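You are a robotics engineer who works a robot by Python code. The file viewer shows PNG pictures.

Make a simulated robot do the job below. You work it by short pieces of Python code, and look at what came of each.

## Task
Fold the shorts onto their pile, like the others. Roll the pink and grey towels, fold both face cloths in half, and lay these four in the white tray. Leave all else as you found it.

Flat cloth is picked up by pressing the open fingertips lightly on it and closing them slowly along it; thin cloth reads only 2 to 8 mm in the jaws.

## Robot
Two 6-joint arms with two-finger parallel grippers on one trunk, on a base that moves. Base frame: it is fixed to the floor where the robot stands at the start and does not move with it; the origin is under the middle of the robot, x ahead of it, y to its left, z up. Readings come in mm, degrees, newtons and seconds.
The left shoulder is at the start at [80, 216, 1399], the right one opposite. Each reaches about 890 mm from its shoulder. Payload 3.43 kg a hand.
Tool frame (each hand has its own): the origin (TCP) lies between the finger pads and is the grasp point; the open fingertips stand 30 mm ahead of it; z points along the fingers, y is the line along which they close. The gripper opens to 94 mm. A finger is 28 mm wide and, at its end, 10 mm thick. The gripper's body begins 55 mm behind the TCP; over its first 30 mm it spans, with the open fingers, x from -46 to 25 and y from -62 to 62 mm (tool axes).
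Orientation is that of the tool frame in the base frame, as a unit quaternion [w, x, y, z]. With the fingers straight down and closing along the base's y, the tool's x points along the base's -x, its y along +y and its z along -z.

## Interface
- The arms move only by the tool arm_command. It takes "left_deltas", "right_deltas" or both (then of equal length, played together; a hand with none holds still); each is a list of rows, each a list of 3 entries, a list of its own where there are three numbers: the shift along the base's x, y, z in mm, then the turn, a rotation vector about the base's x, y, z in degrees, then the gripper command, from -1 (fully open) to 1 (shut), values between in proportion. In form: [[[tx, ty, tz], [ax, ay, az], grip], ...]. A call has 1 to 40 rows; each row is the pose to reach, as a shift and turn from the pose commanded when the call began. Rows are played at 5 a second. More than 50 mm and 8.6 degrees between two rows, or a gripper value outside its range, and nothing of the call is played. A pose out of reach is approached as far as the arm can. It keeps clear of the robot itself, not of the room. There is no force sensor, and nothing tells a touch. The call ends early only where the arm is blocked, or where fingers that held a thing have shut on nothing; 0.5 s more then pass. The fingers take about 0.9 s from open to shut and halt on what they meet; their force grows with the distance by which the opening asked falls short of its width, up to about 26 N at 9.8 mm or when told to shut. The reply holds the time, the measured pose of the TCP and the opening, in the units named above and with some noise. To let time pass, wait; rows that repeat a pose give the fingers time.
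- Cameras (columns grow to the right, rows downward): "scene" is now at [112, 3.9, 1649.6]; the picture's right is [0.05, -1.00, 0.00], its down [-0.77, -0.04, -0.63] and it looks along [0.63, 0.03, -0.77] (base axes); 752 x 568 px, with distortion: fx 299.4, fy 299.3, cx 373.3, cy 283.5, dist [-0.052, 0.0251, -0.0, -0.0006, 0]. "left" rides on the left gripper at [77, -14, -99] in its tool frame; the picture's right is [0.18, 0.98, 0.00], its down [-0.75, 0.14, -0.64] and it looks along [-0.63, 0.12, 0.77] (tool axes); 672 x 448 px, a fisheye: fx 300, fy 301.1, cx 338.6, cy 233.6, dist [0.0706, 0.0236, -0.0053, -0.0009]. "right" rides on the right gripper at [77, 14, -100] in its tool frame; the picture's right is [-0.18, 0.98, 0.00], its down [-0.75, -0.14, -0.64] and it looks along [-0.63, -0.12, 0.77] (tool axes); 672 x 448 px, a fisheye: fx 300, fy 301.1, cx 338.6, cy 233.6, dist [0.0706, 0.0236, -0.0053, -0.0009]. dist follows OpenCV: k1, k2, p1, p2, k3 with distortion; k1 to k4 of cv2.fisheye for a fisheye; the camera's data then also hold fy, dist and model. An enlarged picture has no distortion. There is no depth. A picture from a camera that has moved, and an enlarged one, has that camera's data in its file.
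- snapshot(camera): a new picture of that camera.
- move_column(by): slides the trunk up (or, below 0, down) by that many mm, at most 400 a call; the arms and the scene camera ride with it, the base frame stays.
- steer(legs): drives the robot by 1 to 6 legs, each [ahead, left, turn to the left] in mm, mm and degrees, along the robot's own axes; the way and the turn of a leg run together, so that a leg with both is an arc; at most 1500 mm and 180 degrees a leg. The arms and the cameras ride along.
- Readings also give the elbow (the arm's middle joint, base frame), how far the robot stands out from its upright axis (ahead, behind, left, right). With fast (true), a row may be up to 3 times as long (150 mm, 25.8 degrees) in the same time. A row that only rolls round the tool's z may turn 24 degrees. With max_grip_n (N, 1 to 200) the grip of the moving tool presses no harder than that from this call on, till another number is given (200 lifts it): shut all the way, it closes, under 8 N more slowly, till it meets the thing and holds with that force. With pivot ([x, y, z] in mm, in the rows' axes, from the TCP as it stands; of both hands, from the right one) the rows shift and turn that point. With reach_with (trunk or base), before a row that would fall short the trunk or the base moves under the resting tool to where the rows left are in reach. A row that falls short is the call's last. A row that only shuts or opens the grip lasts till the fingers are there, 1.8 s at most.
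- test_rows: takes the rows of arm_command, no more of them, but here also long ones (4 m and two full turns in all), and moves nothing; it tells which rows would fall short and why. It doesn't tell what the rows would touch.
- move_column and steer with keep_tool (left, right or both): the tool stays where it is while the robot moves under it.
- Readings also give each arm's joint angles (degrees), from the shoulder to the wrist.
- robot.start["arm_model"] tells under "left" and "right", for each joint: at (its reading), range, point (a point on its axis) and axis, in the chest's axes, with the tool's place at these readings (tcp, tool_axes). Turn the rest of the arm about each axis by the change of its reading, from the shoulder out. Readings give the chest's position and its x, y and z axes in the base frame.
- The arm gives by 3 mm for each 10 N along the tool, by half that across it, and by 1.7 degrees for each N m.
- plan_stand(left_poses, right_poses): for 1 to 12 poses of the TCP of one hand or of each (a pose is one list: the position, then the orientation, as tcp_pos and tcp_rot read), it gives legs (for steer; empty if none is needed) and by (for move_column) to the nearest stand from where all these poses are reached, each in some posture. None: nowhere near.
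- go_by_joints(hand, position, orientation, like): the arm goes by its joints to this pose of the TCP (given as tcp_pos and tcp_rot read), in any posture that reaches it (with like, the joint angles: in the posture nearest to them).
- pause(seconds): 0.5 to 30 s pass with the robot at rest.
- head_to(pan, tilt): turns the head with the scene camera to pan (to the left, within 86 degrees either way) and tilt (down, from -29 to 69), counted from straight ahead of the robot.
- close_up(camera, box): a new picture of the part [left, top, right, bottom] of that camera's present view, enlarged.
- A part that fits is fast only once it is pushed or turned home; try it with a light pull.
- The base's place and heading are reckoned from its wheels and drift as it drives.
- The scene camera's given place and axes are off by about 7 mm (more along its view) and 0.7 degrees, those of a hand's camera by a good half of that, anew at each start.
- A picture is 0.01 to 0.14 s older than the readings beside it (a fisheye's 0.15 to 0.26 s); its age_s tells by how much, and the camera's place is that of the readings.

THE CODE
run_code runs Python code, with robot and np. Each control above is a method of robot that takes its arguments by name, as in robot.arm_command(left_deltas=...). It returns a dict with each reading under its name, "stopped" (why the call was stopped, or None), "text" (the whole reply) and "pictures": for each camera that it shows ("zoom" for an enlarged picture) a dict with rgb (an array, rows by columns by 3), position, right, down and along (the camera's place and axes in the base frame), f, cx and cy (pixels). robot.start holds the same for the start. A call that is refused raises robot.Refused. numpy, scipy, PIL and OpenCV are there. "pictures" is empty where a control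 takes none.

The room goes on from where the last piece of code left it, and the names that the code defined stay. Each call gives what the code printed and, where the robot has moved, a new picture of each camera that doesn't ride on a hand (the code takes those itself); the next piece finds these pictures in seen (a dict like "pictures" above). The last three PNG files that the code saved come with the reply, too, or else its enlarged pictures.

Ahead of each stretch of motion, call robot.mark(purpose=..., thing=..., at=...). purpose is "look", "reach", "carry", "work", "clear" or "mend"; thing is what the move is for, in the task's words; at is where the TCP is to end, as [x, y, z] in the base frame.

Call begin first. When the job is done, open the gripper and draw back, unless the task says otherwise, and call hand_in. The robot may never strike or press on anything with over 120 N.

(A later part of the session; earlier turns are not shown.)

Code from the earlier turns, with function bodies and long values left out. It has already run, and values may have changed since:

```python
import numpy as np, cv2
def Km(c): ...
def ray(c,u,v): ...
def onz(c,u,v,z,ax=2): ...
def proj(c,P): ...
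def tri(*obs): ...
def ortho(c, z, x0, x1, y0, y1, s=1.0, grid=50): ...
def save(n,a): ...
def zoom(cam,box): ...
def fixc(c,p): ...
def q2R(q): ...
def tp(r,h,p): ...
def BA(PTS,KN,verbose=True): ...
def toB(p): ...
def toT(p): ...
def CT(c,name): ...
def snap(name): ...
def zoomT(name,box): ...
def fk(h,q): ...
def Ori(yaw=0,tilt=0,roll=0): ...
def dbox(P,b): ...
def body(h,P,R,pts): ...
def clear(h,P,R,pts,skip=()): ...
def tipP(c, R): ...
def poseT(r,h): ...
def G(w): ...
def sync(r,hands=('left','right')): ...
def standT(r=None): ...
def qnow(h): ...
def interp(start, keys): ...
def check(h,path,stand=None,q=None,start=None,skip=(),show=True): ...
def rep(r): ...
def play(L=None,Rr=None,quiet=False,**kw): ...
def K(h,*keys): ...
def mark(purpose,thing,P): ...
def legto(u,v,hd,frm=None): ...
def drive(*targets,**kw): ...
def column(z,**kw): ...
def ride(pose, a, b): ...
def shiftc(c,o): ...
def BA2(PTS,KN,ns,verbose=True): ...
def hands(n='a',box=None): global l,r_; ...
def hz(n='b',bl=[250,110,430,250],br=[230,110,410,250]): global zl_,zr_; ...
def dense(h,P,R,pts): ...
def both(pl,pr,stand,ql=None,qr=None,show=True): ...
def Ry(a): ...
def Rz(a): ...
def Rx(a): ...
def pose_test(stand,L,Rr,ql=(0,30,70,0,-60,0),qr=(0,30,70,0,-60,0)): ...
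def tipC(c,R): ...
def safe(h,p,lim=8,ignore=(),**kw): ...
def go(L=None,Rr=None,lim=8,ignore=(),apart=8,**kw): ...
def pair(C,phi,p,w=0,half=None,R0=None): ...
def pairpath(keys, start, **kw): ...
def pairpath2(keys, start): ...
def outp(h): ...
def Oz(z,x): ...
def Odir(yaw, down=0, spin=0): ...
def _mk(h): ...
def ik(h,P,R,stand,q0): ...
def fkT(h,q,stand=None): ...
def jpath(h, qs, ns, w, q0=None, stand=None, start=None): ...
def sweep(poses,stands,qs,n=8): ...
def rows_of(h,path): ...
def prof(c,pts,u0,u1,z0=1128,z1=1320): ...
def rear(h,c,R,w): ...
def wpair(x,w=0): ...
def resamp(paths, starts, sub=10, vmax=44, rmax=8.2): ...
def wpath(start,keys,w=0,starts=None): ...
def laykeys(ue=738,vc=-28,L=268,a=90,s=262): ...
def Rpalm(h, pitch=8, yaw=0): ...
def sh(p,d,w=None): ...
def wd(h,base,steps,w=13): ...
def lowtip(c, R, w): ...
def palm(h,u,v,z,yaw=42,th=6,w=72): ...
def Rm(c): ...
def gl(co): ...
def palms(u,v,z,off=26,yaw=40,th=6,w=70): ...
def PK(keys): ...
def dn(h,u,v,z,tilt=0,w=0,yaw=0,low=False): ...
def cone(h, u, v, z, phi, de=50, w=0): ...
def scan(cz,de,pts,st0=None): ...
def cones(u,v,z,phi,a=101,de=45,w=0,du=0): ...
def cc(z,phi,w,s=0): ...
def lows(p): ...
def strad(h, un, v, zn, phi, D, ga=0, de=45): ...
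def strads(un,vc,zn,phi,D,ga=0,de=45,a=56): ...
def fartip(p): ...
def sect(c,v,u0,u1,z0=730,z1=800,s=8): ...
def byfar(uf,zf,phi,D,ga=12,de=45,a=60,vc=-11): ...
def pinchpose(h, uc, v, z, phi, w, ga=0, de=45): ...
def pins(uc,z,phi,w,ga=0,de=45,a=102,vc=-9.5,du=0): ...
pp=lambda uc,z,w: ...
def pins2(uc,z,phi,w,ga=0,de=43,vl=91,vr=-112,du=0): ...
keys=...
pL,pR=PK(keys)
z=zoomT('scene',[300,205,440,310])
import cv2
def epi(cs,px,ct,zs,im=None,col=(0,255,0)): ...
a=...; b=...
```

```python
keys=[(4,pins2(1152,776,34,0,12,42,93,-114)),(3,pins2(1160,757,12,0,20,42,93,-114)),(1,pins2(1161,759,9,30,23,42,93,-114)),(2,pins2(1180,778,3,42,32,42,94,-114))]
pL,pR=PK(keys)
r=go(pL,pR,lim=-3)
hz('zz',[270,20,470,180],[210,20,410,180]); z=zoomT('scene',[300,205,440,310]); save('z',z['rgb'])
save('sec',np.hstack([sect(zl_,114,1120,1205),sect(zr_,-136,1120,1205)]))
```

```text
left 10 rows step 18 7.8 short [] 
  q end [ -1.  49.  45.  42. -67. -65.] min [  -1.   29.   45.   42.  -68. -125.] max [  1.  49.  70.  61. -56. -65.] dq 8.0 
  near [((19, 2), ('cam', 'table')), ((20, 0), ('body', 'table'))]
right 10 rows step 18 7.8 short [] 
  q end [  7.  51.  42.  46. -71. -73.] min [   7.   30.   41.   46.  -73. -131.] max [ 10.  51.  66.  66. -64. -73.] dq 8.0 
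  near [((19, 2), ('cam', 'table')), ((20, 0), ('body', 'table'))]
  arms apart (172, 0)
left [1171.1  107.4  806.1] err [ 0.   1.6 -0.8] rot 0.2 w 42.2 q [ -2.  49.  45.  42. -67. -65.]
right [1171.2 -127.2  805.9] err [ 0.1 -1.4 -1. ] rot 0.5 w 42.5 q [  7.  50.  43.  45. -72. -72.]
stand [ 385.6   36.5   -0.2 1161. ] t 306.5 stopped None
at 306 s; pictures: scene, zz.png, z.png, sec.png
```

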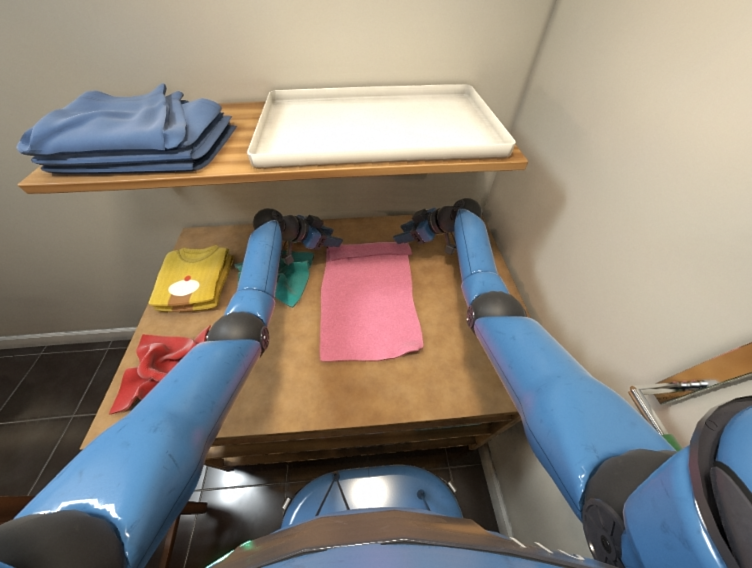

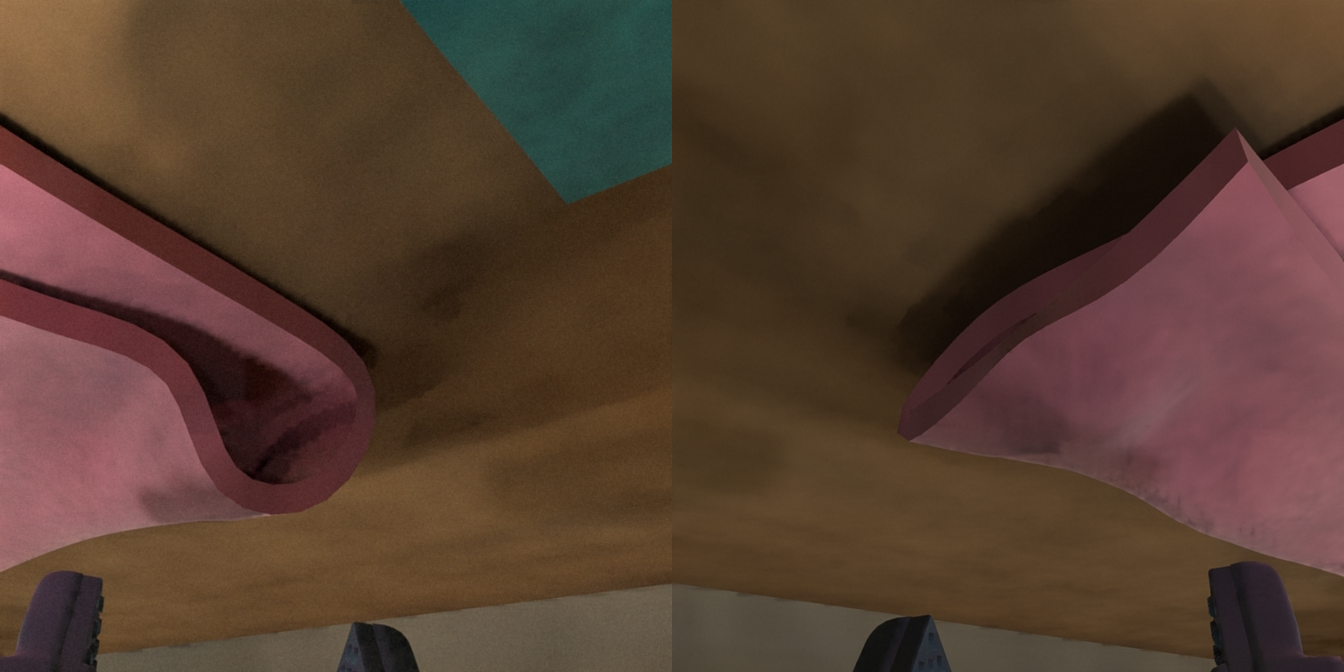

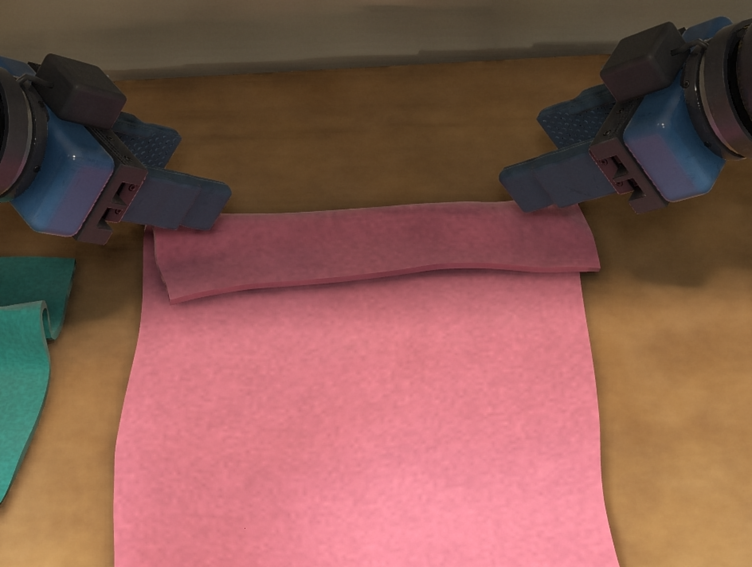

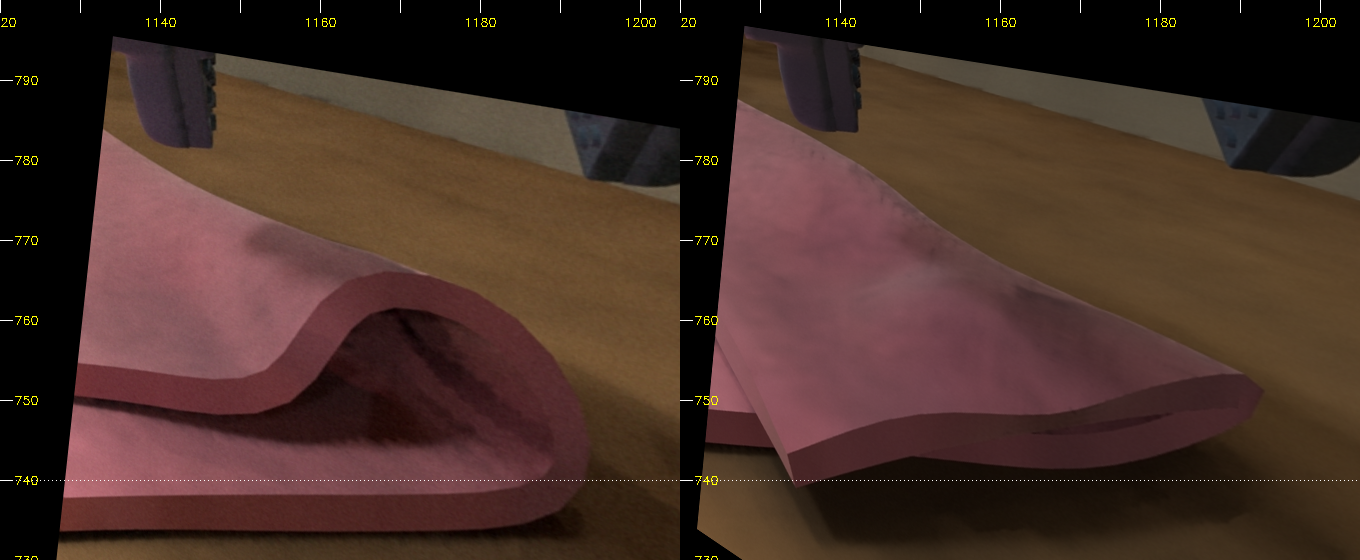

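```python
for px in [(170,304),(220,294),(280,286),(340,281),(400,274),(470,270),(530,272),(598,272)]: print('edge',onz(z,*px,746))
for px in [(240,215),(300,212),(360,207),(420,204),(480,203),(578,205)]: print('bulb',onz(z,*px,757))
print('R bulb',tri((zr_,903-672,438),(z,579,206)))
print('L side',onz(z,145,240,745),onz(z,155,240,757))
```

```text
edge [1125.2  106.6  746. ]
edge [1130.5   78.2  746. ]
edge [1133.8   43.8  746. ]
edge [1134.8    9.3  746. ]
edge [1137.4  -25.6  746. ]
edge [1137.1  -66.2  746. ]
edge [1132.6 -100.6  746. ]
edge [1129.2 -139.8  746. ]
bulb [1182.2   64.6  757. ]
bulb [1181.7   29.4  757. ]
bulb [1182.9   -6.   757. ]
bulb [1182.4  -41.4  757. ]
bulb [1180.2  -76.7  757. ]
bulb [1173.7 -134.1  757. ]
R bulb (array([1184.5, -138.1,  751.6]), [4.6, 4.6])
L side [1178.4  121.4  745. ] [1165.8  114.1  757. ]
at 306 s; pictures: none, as the robot has not moved
```

```python
def pp2(uc,z,w,ga=34,de=42,phi=0,vl=89,vr=-113,dz=0.5,du=0): return pinchpose('left',uc+du,vl,z,phi,w,ga,de),pinchpose('right',uc-du,vr,z+dz,phi,w,ga,de)
keys=[(1,pp2(1182,762,38,du=1)),(2,pp2(1182,746.7,38,du=1)),(3,pp2(1176,746.7,8,du=1)),(1,pp2(1176,746.7,0,du=1))]
pL,pR=PK(keys)
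mark('work','pink towel',pL[-1][0])
r=go(pL,pR,lim=-3)
hz('zz',[240,70,440,240],[240,70,440,240]); z=zoomT('scene',[300,205,440,310]); save('z',z['rgb'])
```

```text
left 7 rows step 17 3.6 short [] 
  q end [ -2.  50.  39.  42. -63. -65.] min [ -2.  50.  34.  42. -64. -66.] max [ -2.  52.  39.  43. -61. -64.] dq 3.0 
  near [((30, 2), ('cam', 'table'))]
right 7 rows step 15 3.6 short [] 
  q end [  6.  51.  37.  45. -68. -73.] min [  6.  51.  32.  45. -69. -74.] max [  6.  54.  37.  46. -67. -71.] dq 3.0 
  near [((31, 2), ('cam', 'table'))]
  arms apart (167, 6)
left [1169.3  102.1  776.2] err [0.1 1.6 0.1] rot 0.1 w 4.0 q [ -2.  50.  38.  42. -63. -65.]
right [1167.5 -124.6  777. ] err [ 0.3 -0.1  0.4] rot 0.2 w 4.0 q [  7.  51.  37.  45. -68. -72.]
stand [ 385.    36.7   -0.2 1161.1] t 308.8 stopped None
at 309 s; pictures: scene, zz.png, z.png
```

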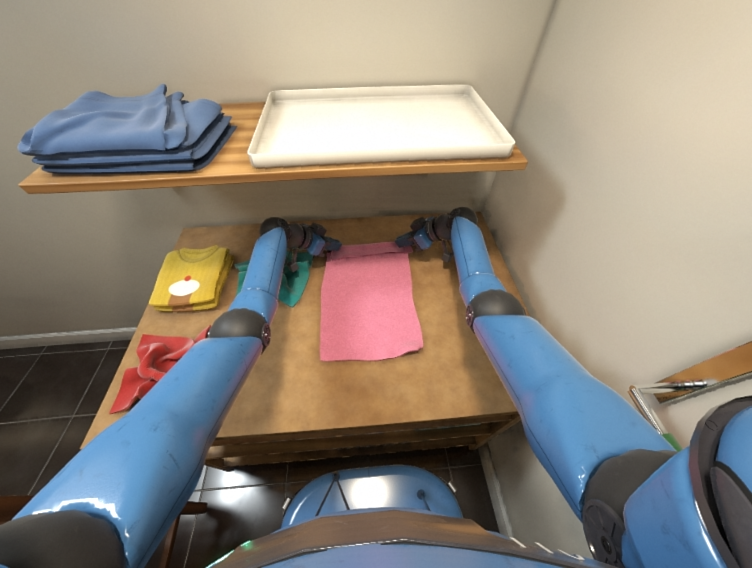

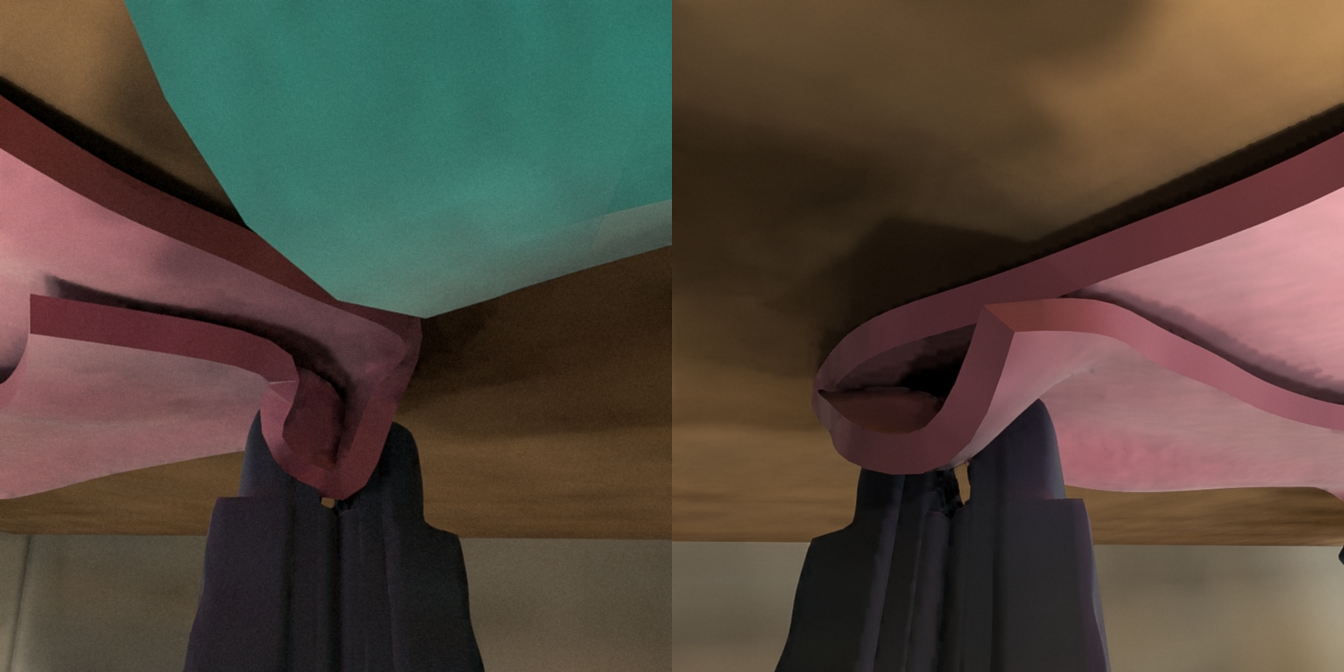

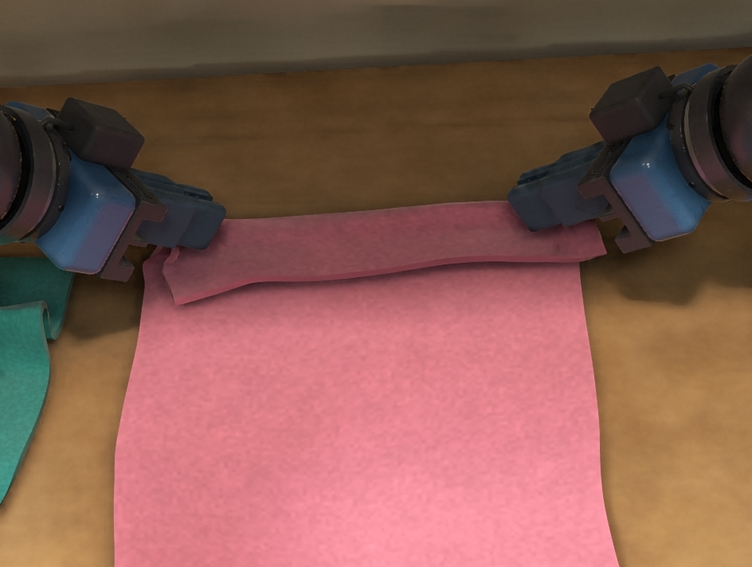

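```python
keys=[(2,pp2(1164,770,0,27,42,10,90,-112,du=1)),(4,pp2(1138,797,0,13,42,38,94,-111,du=1)),(3,pp2(1116,798,0,4,43,60,96,-110,du=1))]
pL,pR=PK(keys)
r=go(pL,pR,lim=-3)
hz('zz',[220,60,460,260],[220,60,460,260]); z=zoomT('scene',[300,205,440,310]); 
a=None;b=None
zz_=z.copy(); save('z',z['rgb'])
```

```text
left 9 rows step 14 7.9 short [] 
  q end [   1.   24.   78.   61.  -58. -128.] min [  -2.   24.   47.   43.  -67. -128.] max [  1.  47.  78.  61. -58. -69.] dq 10.0 
  near [((25, 8), ('body', 'table')), ((33, 5), ('cam', 'table'))]
right 9 rows step 14 7.9 short [] 
  q end [  10.   25.   76.   65.  -66. -134.] min [   7.   25.   44.   47.  -73. -134.] max [ 10.  48.  76.  65. -66. -76.] dq 9.0 
  near [((25, 8), ('body', 'table')), ((34, 5), ('cam', 'table'))]
  arms apart (167, 1)
left [1090.3  109.8  811.7] err [-0.6  0.5 -0.3] rot 0.3 w 3.7 q [   1.   24.   78.   61.  -58. -128.]
right [1089.1 -123.3  812.3] err [ 0.2  0.1 -0.2] rot 0.2 w 3.4 q [  11.   25.   76.   65.  -66. -134.]
stand [ 385.1   36.4   -0.2 1161.1] t 311.0 stopped None
at 311 s; pictures: scene, zz.png, z.png
```

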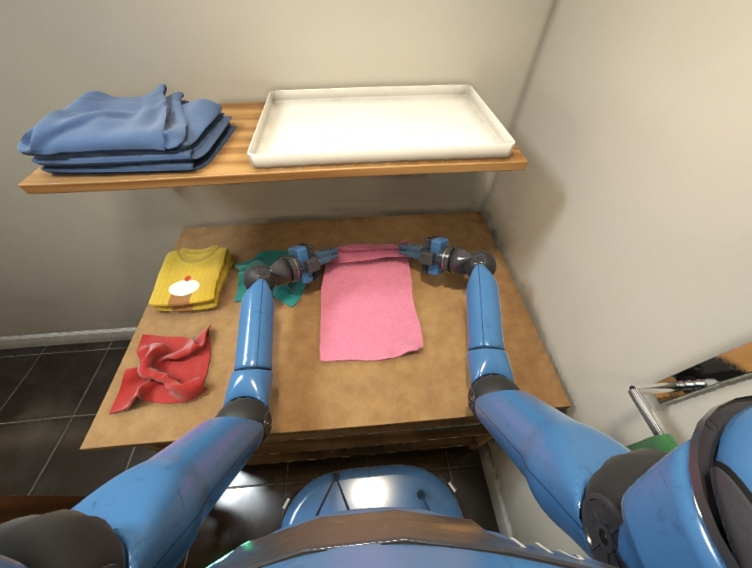

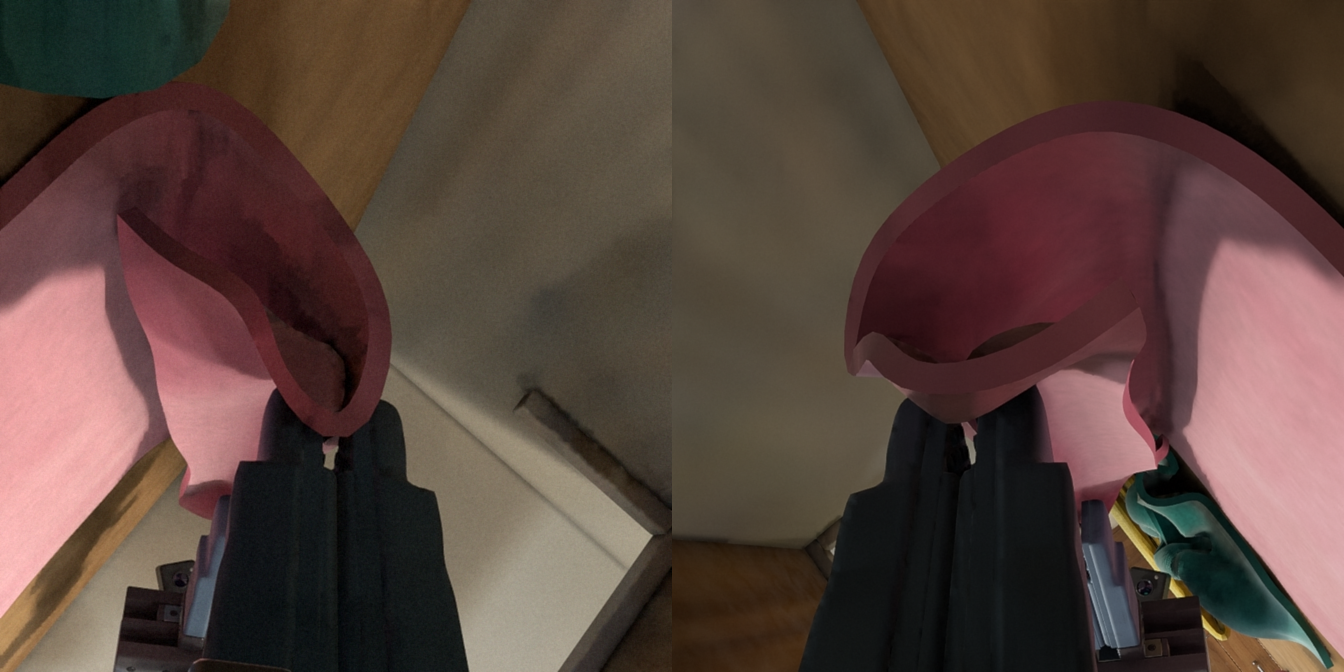

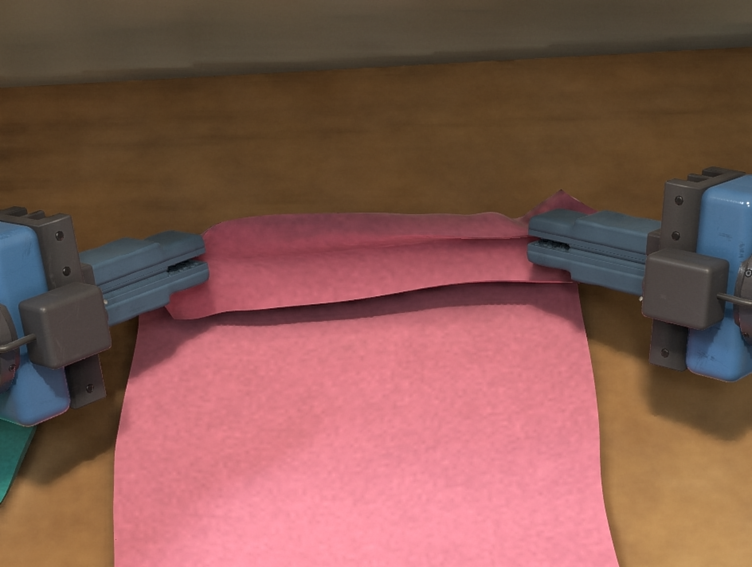

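```python
a=None;b=None
for px,col in (((180,320),(255,0,255)),((260,310),(0,255,0)),((370,297),(255,255,0)),((480,282),(0,255,255)),((560,282),(255,255,255))):
    a=epi(z,px,zl_,range(745,795,5),a,col); b=epi(z,px,zr_,range(745,795,5),b,col)
    print([np.round(onz(z,*px,zz)) for zz in (750,760,770,780)])
save('zz',np.hstack([a,b]))
print([np.round(onz(z,370,214,zz)) for zz in (780,790,800)],[np.round(onz(z,370,245,zz)) for zz in (790,800)])
save('sec',np.hstack([sect(zl_,118,1080,1165,735,810),sect(zr_,-136,1080,1165,735,810)]))
```

```text
[array([1109.,  101.,  750.]), array([1100.,  100.,  760.]), array([1091.,   99.,  770.]), array([1082.,   98.,  780.])]
[array([1113.,   56.,  750.]), array([1104.,   55.,  760.]), array([1094.,   55.,  770.]), array([1085.,   55.,  780.])]
[array([1117.,   -7.,  750.]), array([1108.,   -6.,  760.]), array([1099.,   -5.,  770.]), array([1090.,   -5.,  780.])]
[array([1124.,  -70.,  750.]), array([1114.,  -69.,  760.]), array([1105.,  -67.,  770.]), array([1096.,  -66.,  780.])]
[array([1120., -116.,  750.]), array([1111., -114.,  760.]), array([1101., -111.,  770.]), array([1092., -109.,  780.])]
[array([1153.,  -10.,  780.]), array([1143.,   -9.,  790.]), array([1133.,   -8.,  800.])] [array([1119.,   -7.,  790.]), array([1109.,   -7.,  800.])]
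at 311 s; pictures: zz.png, sec.png
```

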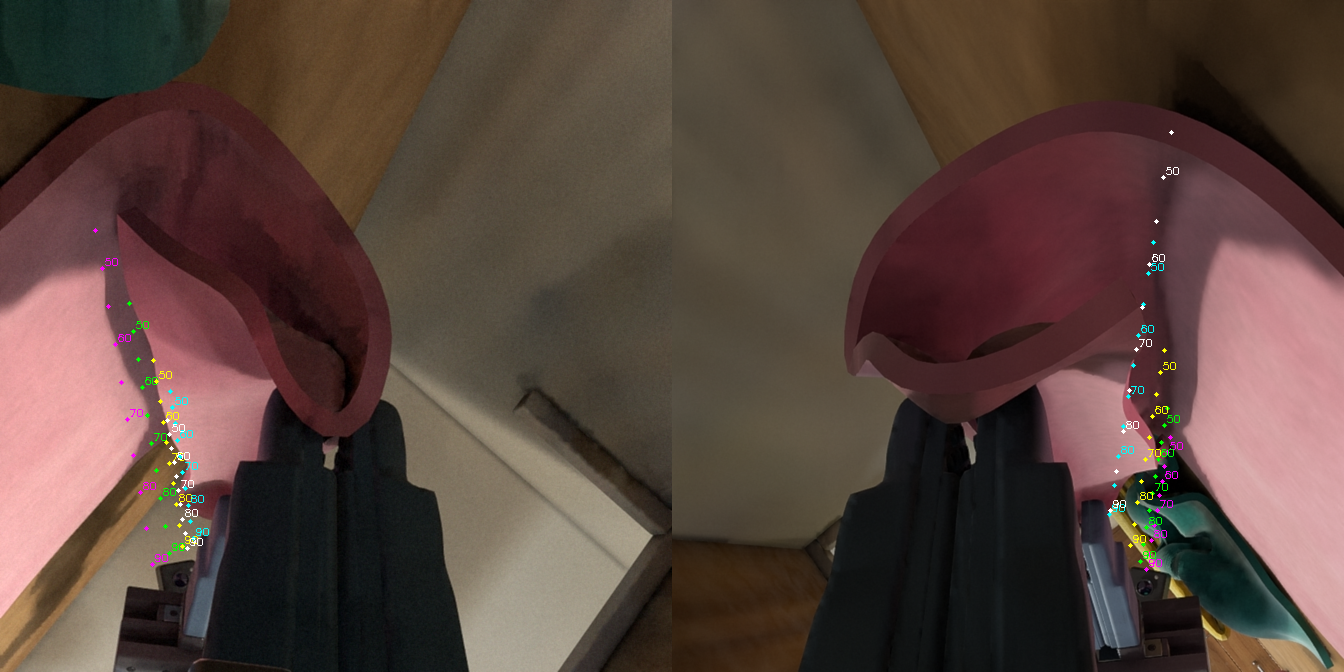

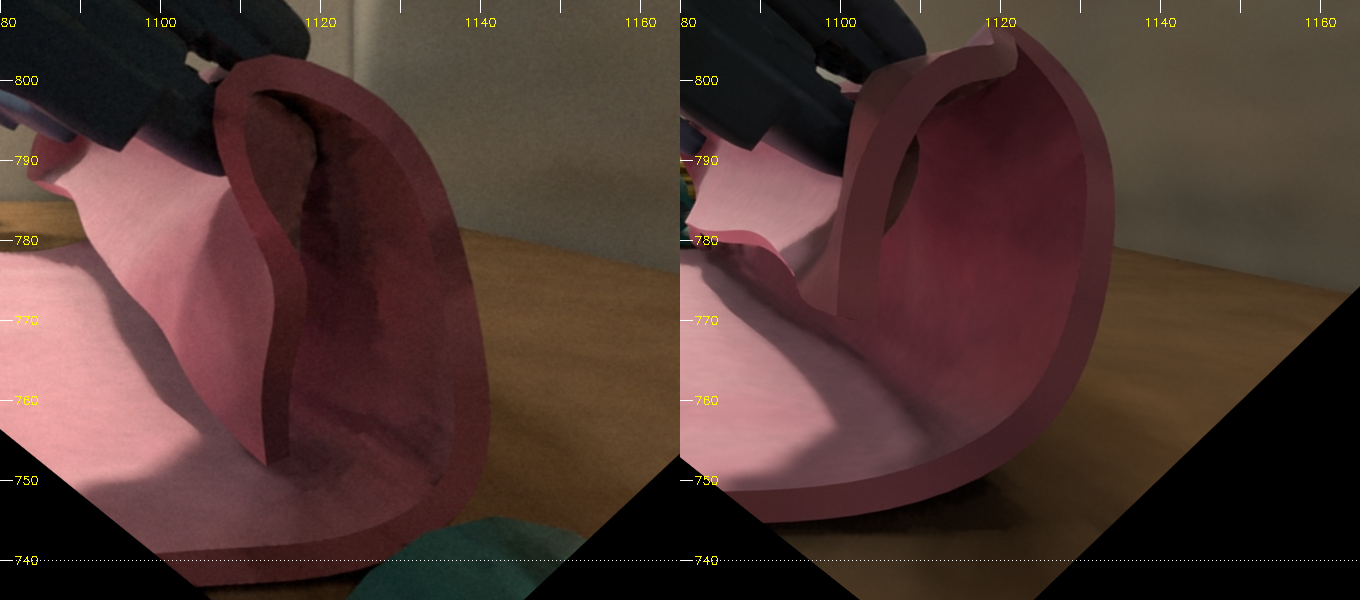

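```python
def pq(uc,zl,zr,phi,ga=2,vl=96,vr=-110,w=0,du=1,de=43): return pinchpose('left',uc+du,vl,zl,phi,w,ga,de),pinchpose('right',uc-du,vr,zr,phi,w,ga,de)
keys=[(2,pq(1094,795,790,74,vl=95.5,vr=-109.5)),(2,pq(1080,783,778,72,0,vl=95.5,vr=-109.5)),(2,pq(1066,770,768,62,0,vl=95.5,vr=-109.5))]
pL,pR=PK(keys)
print([lows(p).tolist() for p in pR])
r=go(pL,pR,lim=-6)
hz('zz',[200,30,480,270],[200,30,480,270]); z=zoomT('scene',[300,215,440,320]); save('z',z['rgb'])
save('sec',np.hstack([sect(zl_,118,1045,1130,735,810),sect(zr_,-136,1045,1130,735,810)]))
```

```text
[[784.3, 784.0, 762.4, 802.9], [780.3, 778.5, 752.1, 796.6], [773.7, 772.4, 747.7, 793.0], [768.4, 767.6, 744.6, 790.6], [763.1, 763.5, 744.5, 788.3], [759.0, 760.6, 745.9, 787.2]]
left 6 rows step 15 7.1 short [] 
  q end [   1.   16.   86.   60.  -59. -132.] min [   1.   16.   80.   60.  -59. -148.] max [   1.   20.   86.   71.  -52. -132.] dq 11.0 
  near [((-2, 4), ('body', 'table'))]
right 6 rows step 16 7.1 short [] 
  q end [  11.   17.   83.   65.  -68. -139.] min [  11.   17.   77.   65.  -68. -154.] max [  11.   22.   83.   75.  -61. -139.] dq 10.0 
  near [((-6, 3), ('body', 'table'))]
  arms apart (170, 5)
left [1040.8  109.5  783.2] err [-0.   0.6 -0.7] rot 0.4 w 3.7 q [   1.   16.   86.   60.  -59. -133.]
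right [1038.5 -123.4  780.9] err [-0.4 -0.5 -1. ] rot 0.4 w 3.4 q [  12.   17.   84.   65.  -68. -139.]
stand [ 385.3   36.5   -0.2 1161.1] t 312.7 stopped None
at 313 s; pictures: scene, zz.png, z.png, sec.png
```

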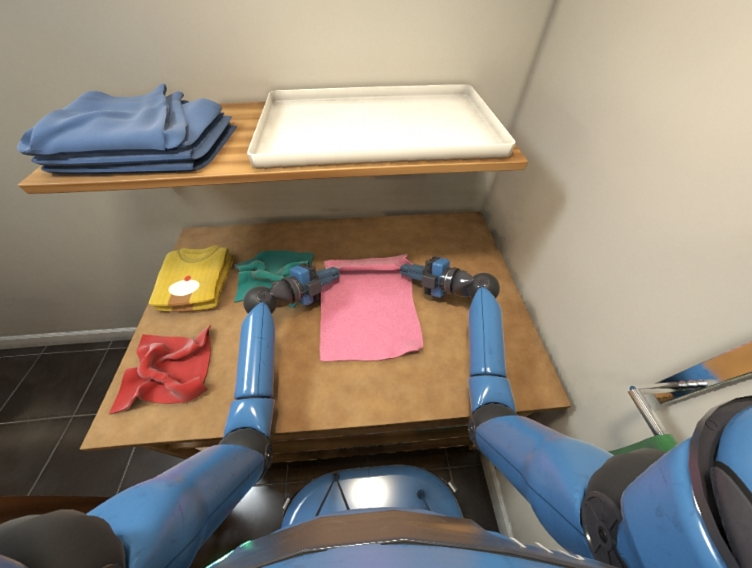

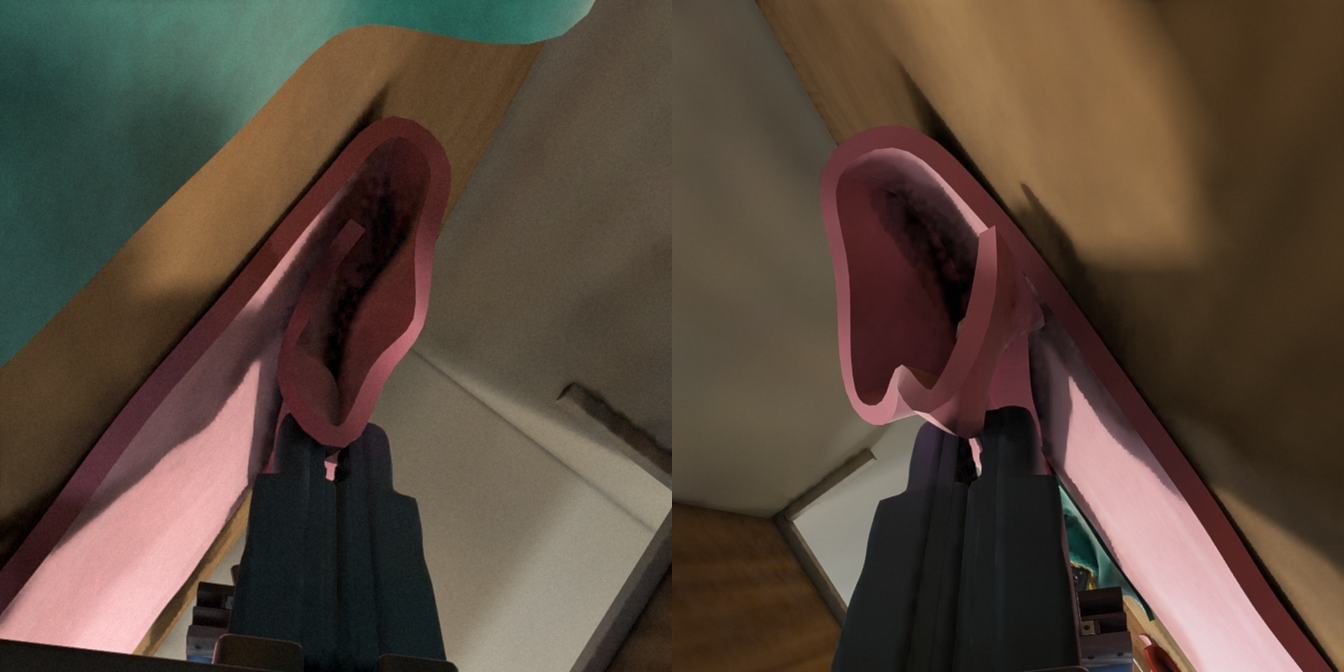

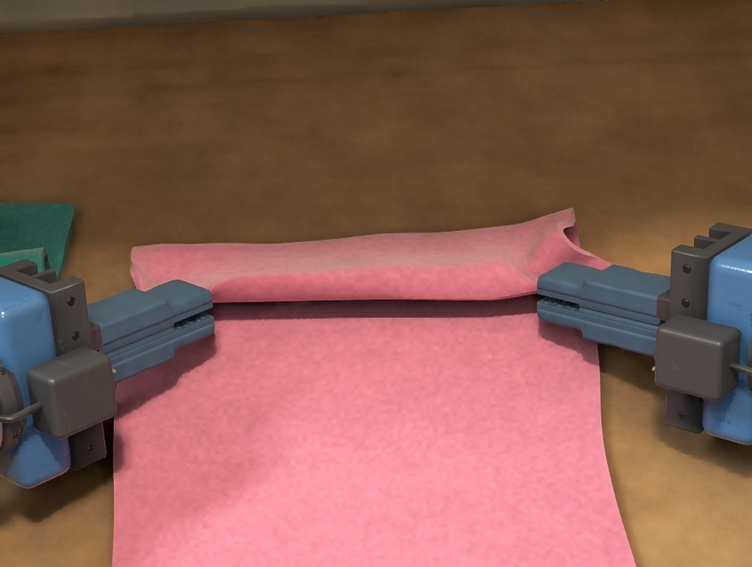

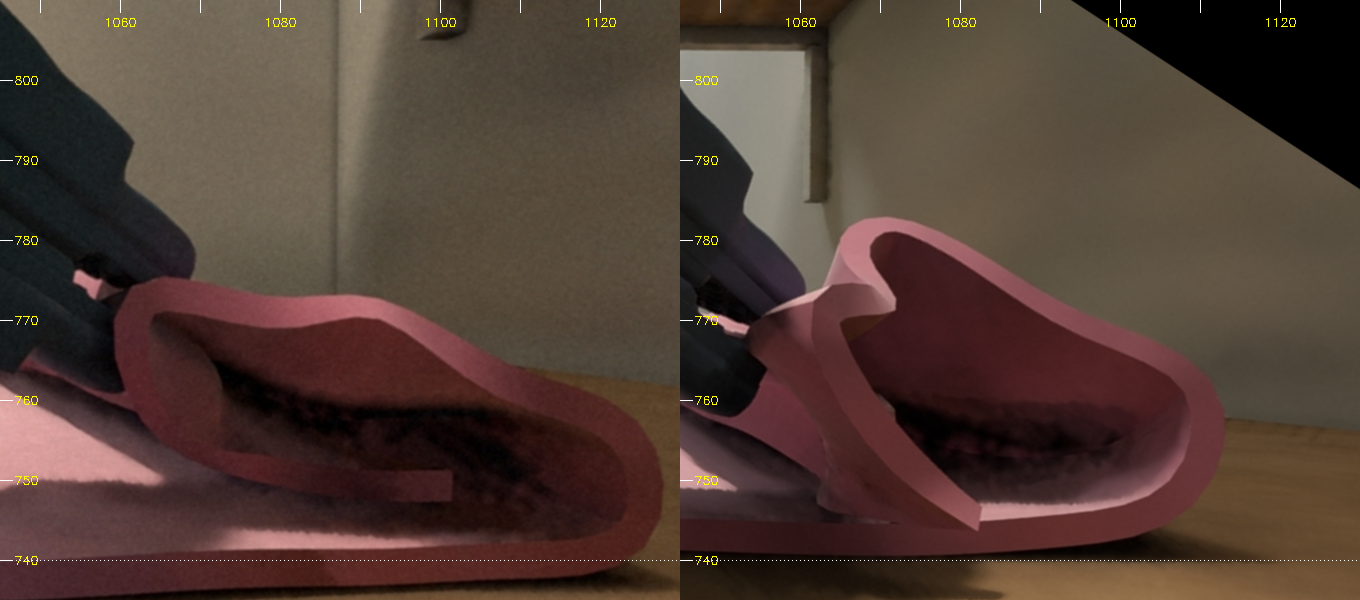

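```python
keys=[(3,pq(1068,757.5,757,42,0,vl=95.5,vr=-109.5)),(3,pq(1098,757,756,40,0,vl=95.5,vr=-109.5,du=3))]
pL,pR=PK(keys)
print([lows(p).tolist() for p in pR])
r=go(pL,pR,lim=-6)
hz('zz',[200,30,480,270],[200,30,480,270]); z=zoomT('scene',[300,215,440,320]); save('z',z['rgb'])
save('sec',np.hstack([sect(zl_,118,1075,1160,735,810),sect(zr_,-136,1075,1160,735,810)]))
```

```text
[[755.3, 758.5, 749.6, 786.9], [752.2, 757.0, 753.9, 786.9], [750.0, 756.3, 759.2, 787.3], [749.7, 756.1, 759.6, 787.2], [749.5, 756.0, 760.1, 787.2], [749.3, 756.0, 760.6, 787.3]]
left 6 rows step 14 6.7 short [] 
  q end [   1.   29.   72.   51.  -71. -112.] min [   1.   17.   72.   51.  -72. -124.] max [   1.   29.   86.   56.  -63. -111.] dq 7.0 
  near [((2, 0), ('body', 'table'))]
right 6 rows step 12 6.7 short [] 
  q end [  10.   30.   71.   54.  -78. -119.] min [  10.   19.   71.   54.  -79. -131.] max [  11.   30.   83.   61.  -72. -118.] dq 7.0 
  near [((1, 0), ('body', 'table'))]
  arms apart (170, 5)
left [1082.   109.6  780.2] err [0.  0.7 0.5] rot 0.4 w 3.7 q [   1.   29.   72.   51.  -71. -113.]
right [1075.5 -122.6  779.4] err [-0.5  0.3  0.7] rot 0.4 w 3.4 q [  10.   29.   72.   54.  -78. -119.]
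stand [ 385.2   36.5   -0.2 1161.1] t 314.4 stopped None
at 315 s; pictures: scene, zz.png, z.png, sec.png
```

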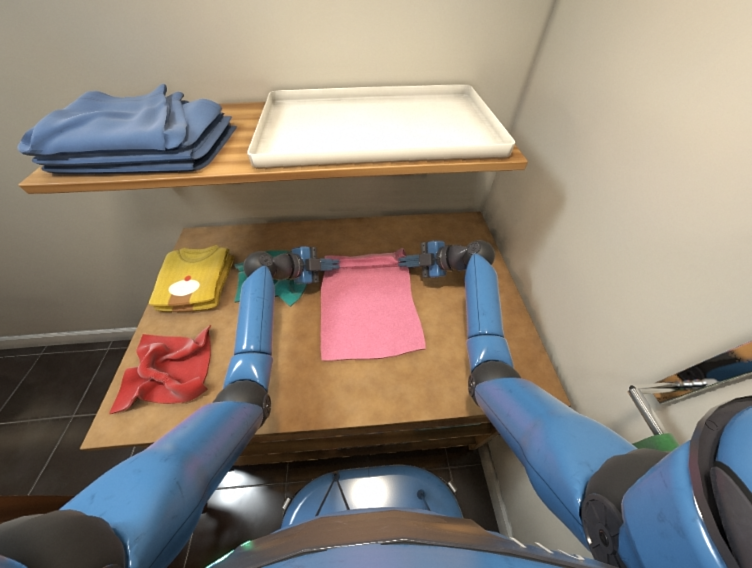

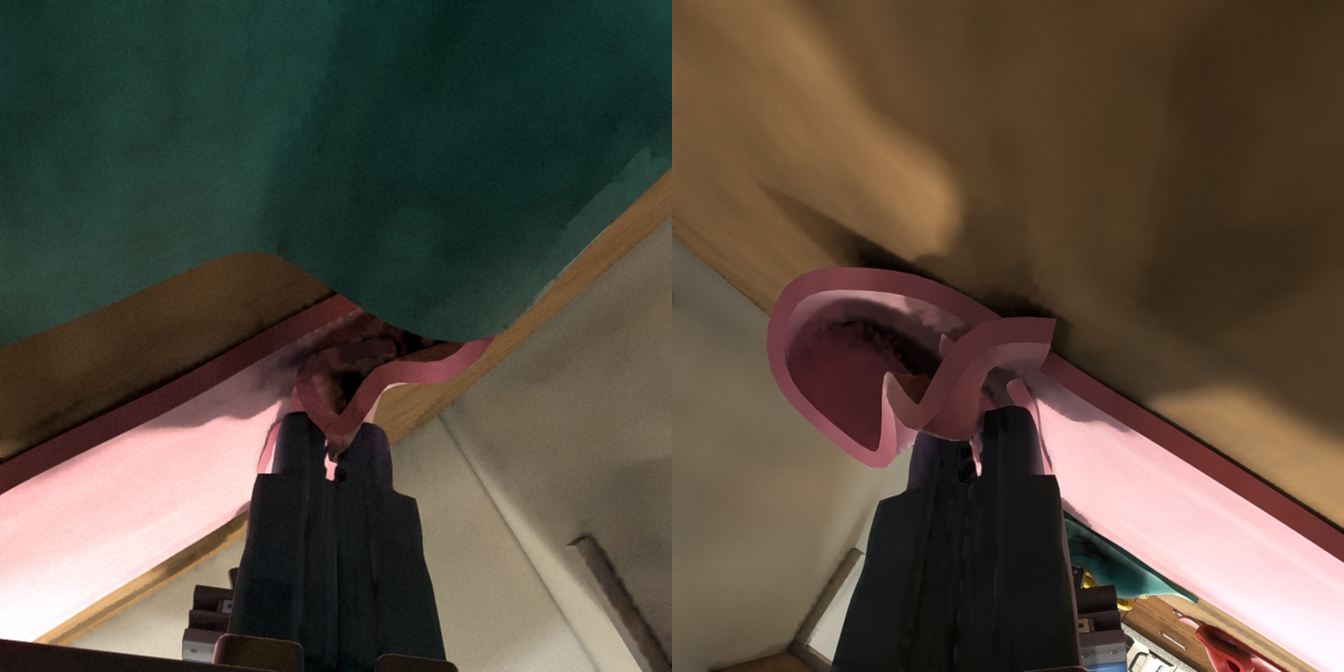

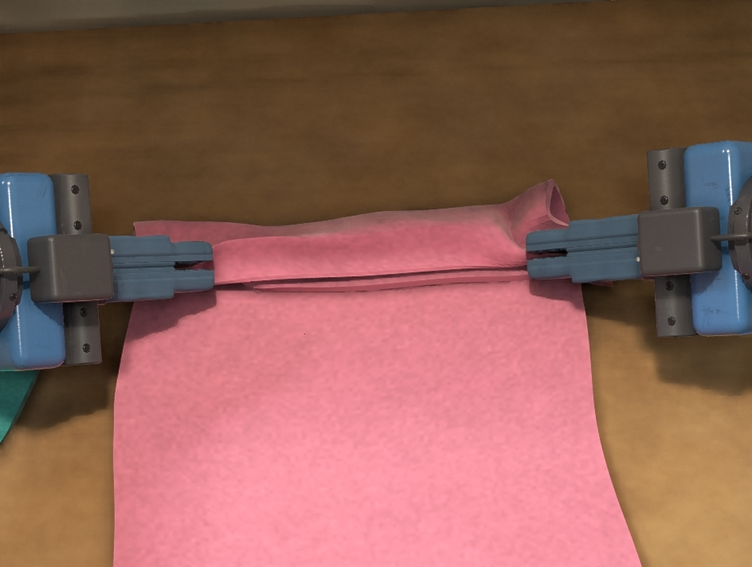

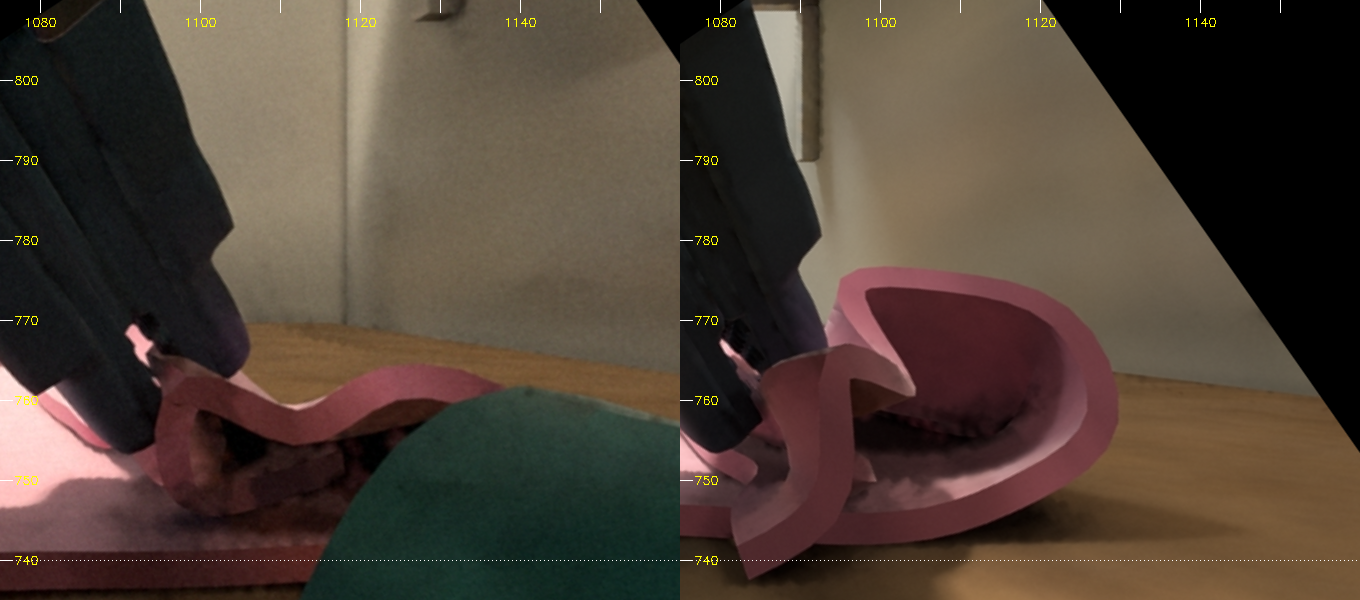

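```python
keys=[(3,pq(1104,790,786,58,0,vl=95,vr=-108.5,du=2)),(3,pq(1140,800,792,74,0,vl=95,vr=-108.5,du=0))]
pL,pR=PK(keys)
r=go(pL,pR,lim=-6)
hz('zz',[200,30,480,270],[200,30,480,270]); z=zoomT('scene',[300,215,440,320]); save('z',z['rgb'])
save('sec',np.hstack([sect(zl_,118,1100,1185,735,810),sect(zr_,-136,1100,1185,735,810)]))
```

```text
left 6 rows step 15 6.0 short [] 
  q end [   1.   26.   70.   71.  -51. -152.] min [   1.   23.   70.   52.  -69. -152.] max [   1.   27.   79.   71.  -51. -116.] dq 10.0 
  near [((14, 5), ('body', 'table'))]
right 6 rows step 17 6.0 short [] 
  q end [  10.   28.   65.   76.  -60. -158.] min [  10.   24.   65.   56.  -76. -158.] max [  10.   28.   77.   76.  -60. -123.] dq 10.0 
  near [((6, 5), ('body', 'table'))]
  arms apart (168, 2)
left [1112.1  109.8  807.1] err [ 0.5  1.3 -1.1] rot 0.4 w 3.7 q [   1.   26.   70.   71.  -52. -152.]
right [1111.6 -122.1  798.7] err [ 0.1 -0.2 -1.5] rot 0.3 w 3.4 q [  10.   28.   66.   76.  -60. -158.]
stand [ 385.9   36.5   -0.2 1161.1] t 316.3 stopped None
at 316 s; pictures: scene, zz.png, z.png, sec.png
```

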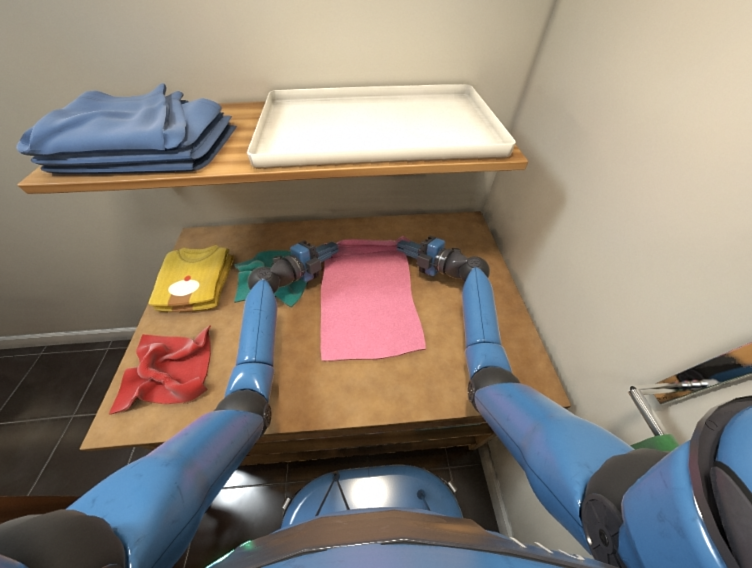

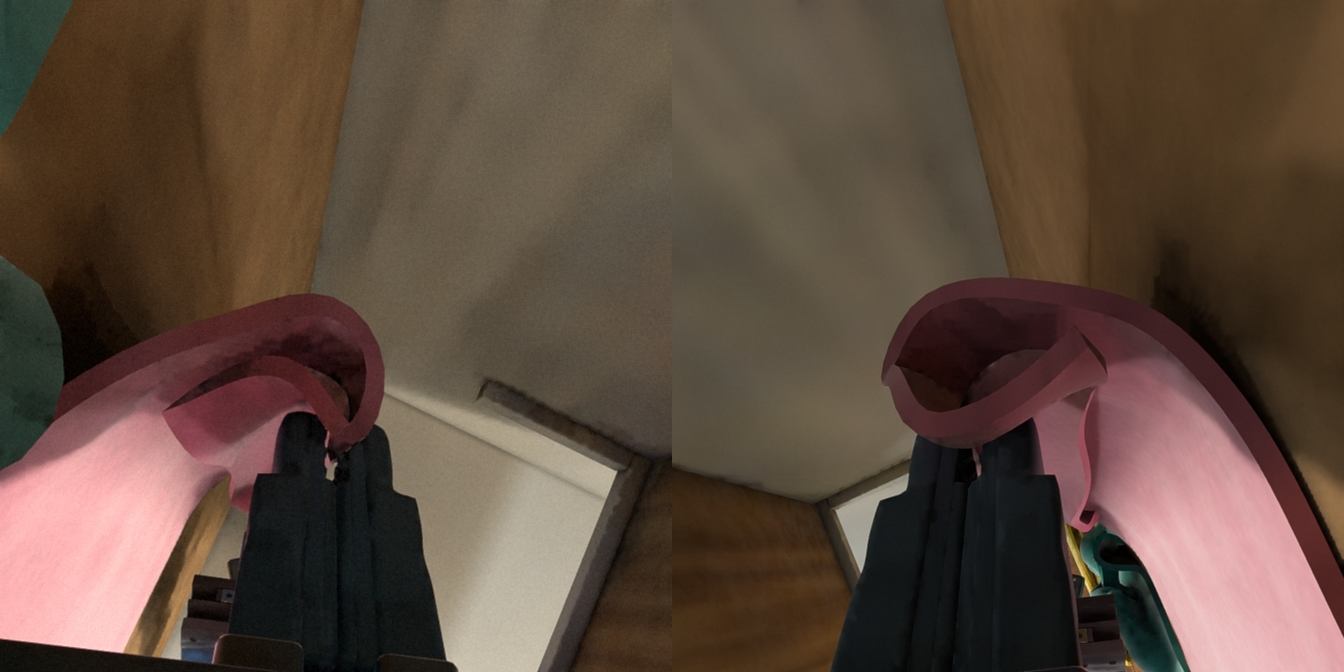

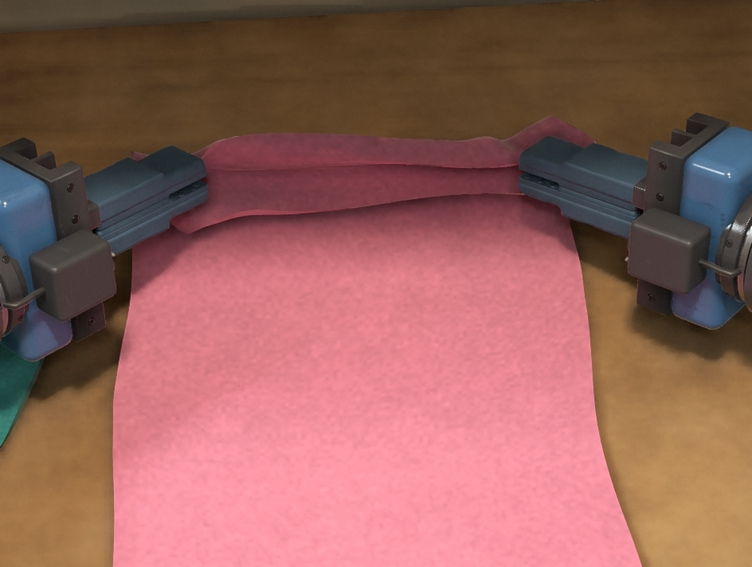

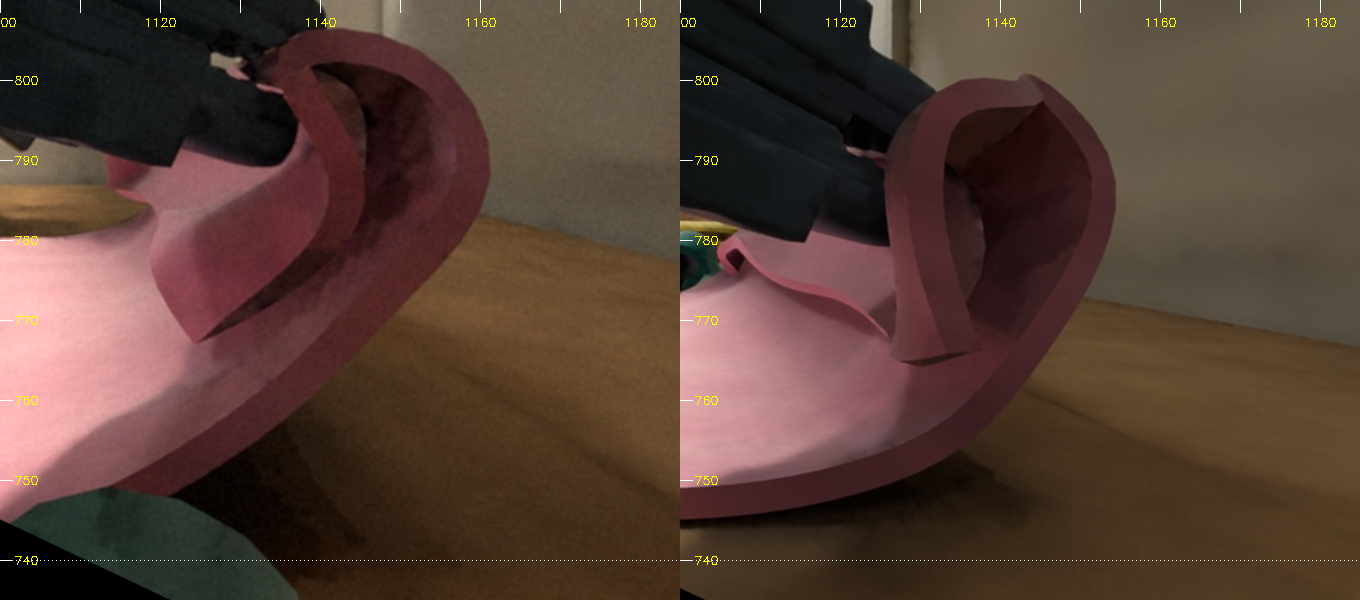

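```python
def pq2(ul,zl,ur,zr,phi,w=0,vl=95,vr=-108.5): return pinchpose('left',ul,vl,zl,phi,w,0,43),pinchpose('right',ur,vr,zr,phi,w,0,43)
keys=[(2,pq2(1121,801,1130,789,76)),(1,pq2(1117,790,1126,780,73)),(2,pq2(1102,778,1108,772,66)),(3,pq2(1078,765,1080,763,56))]
pL,pR=PK(keys)
print([lows(p).tolist() for p in pR])
r=go(pL,pR,lim=-8)
hz('zz',[200,30,480,270],[200,30,480,270]); z=zoomT('scene',[300,215,440,320]); save('z',z['rgb'])
save('sec',np.hstack([sect(zl_,118,1060,1145,735,810),sect(zr_,-136,1060,1145,735,810)]))
```

```text
[[781.6, 780.1, 754.7, 801.9], [779.2, 777.5, 751.3, 798.9], [770.3, 769.3, 745.5, 791.9], [766.0, 765.8, 744.8, 789.8], [762.7, 763.4, 745.3, 788.6], [759.6, 761.1, 745.8, 787.4], [756.9, 759.2, 746.7, 786.5], [754.5, 757.6, 748.0, 785.8]]
left 8 rows step 12 3.5 short [] 
  q end [   1.   19.   83.   57.  -62. -126.] min [   1.   19.   73.   57.  -62. -152.] max [   1.   24.   83.   72.  -51. -126.] dq 5.0 
  near [((0, 5), ('body', 'table'))]
right 8 rows step 9 3.5 short [] 
  q end [  11.   21.   79.   61.  -70. -133.] min [  10.   21.   67.   61.  -70. -160.] max [  11.   27.   79.   77.  -59. -133.] dq 5.0 
  near [((-5, 2), ('body', 'table'))]
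  arms apart (168, 5)
left [1053.3  109.4  781.3] err [-0.2  1.  -0.3] rot 0.5 w 3.7 q [   1.   19.   83.   57.  -62. -127.]
right [1055.1 -122.9  779. ] err [-0.3 -0.9 -0.6] rot 0.5 w 3.4 q [  11.   21.   80.   62.  -70. -133.]
stand [ 385.3   36.5   -0.2 1161.1] t 318.4 stopped None
at 318 s; pictures: scene, zz.png, z.png, sec.png
```

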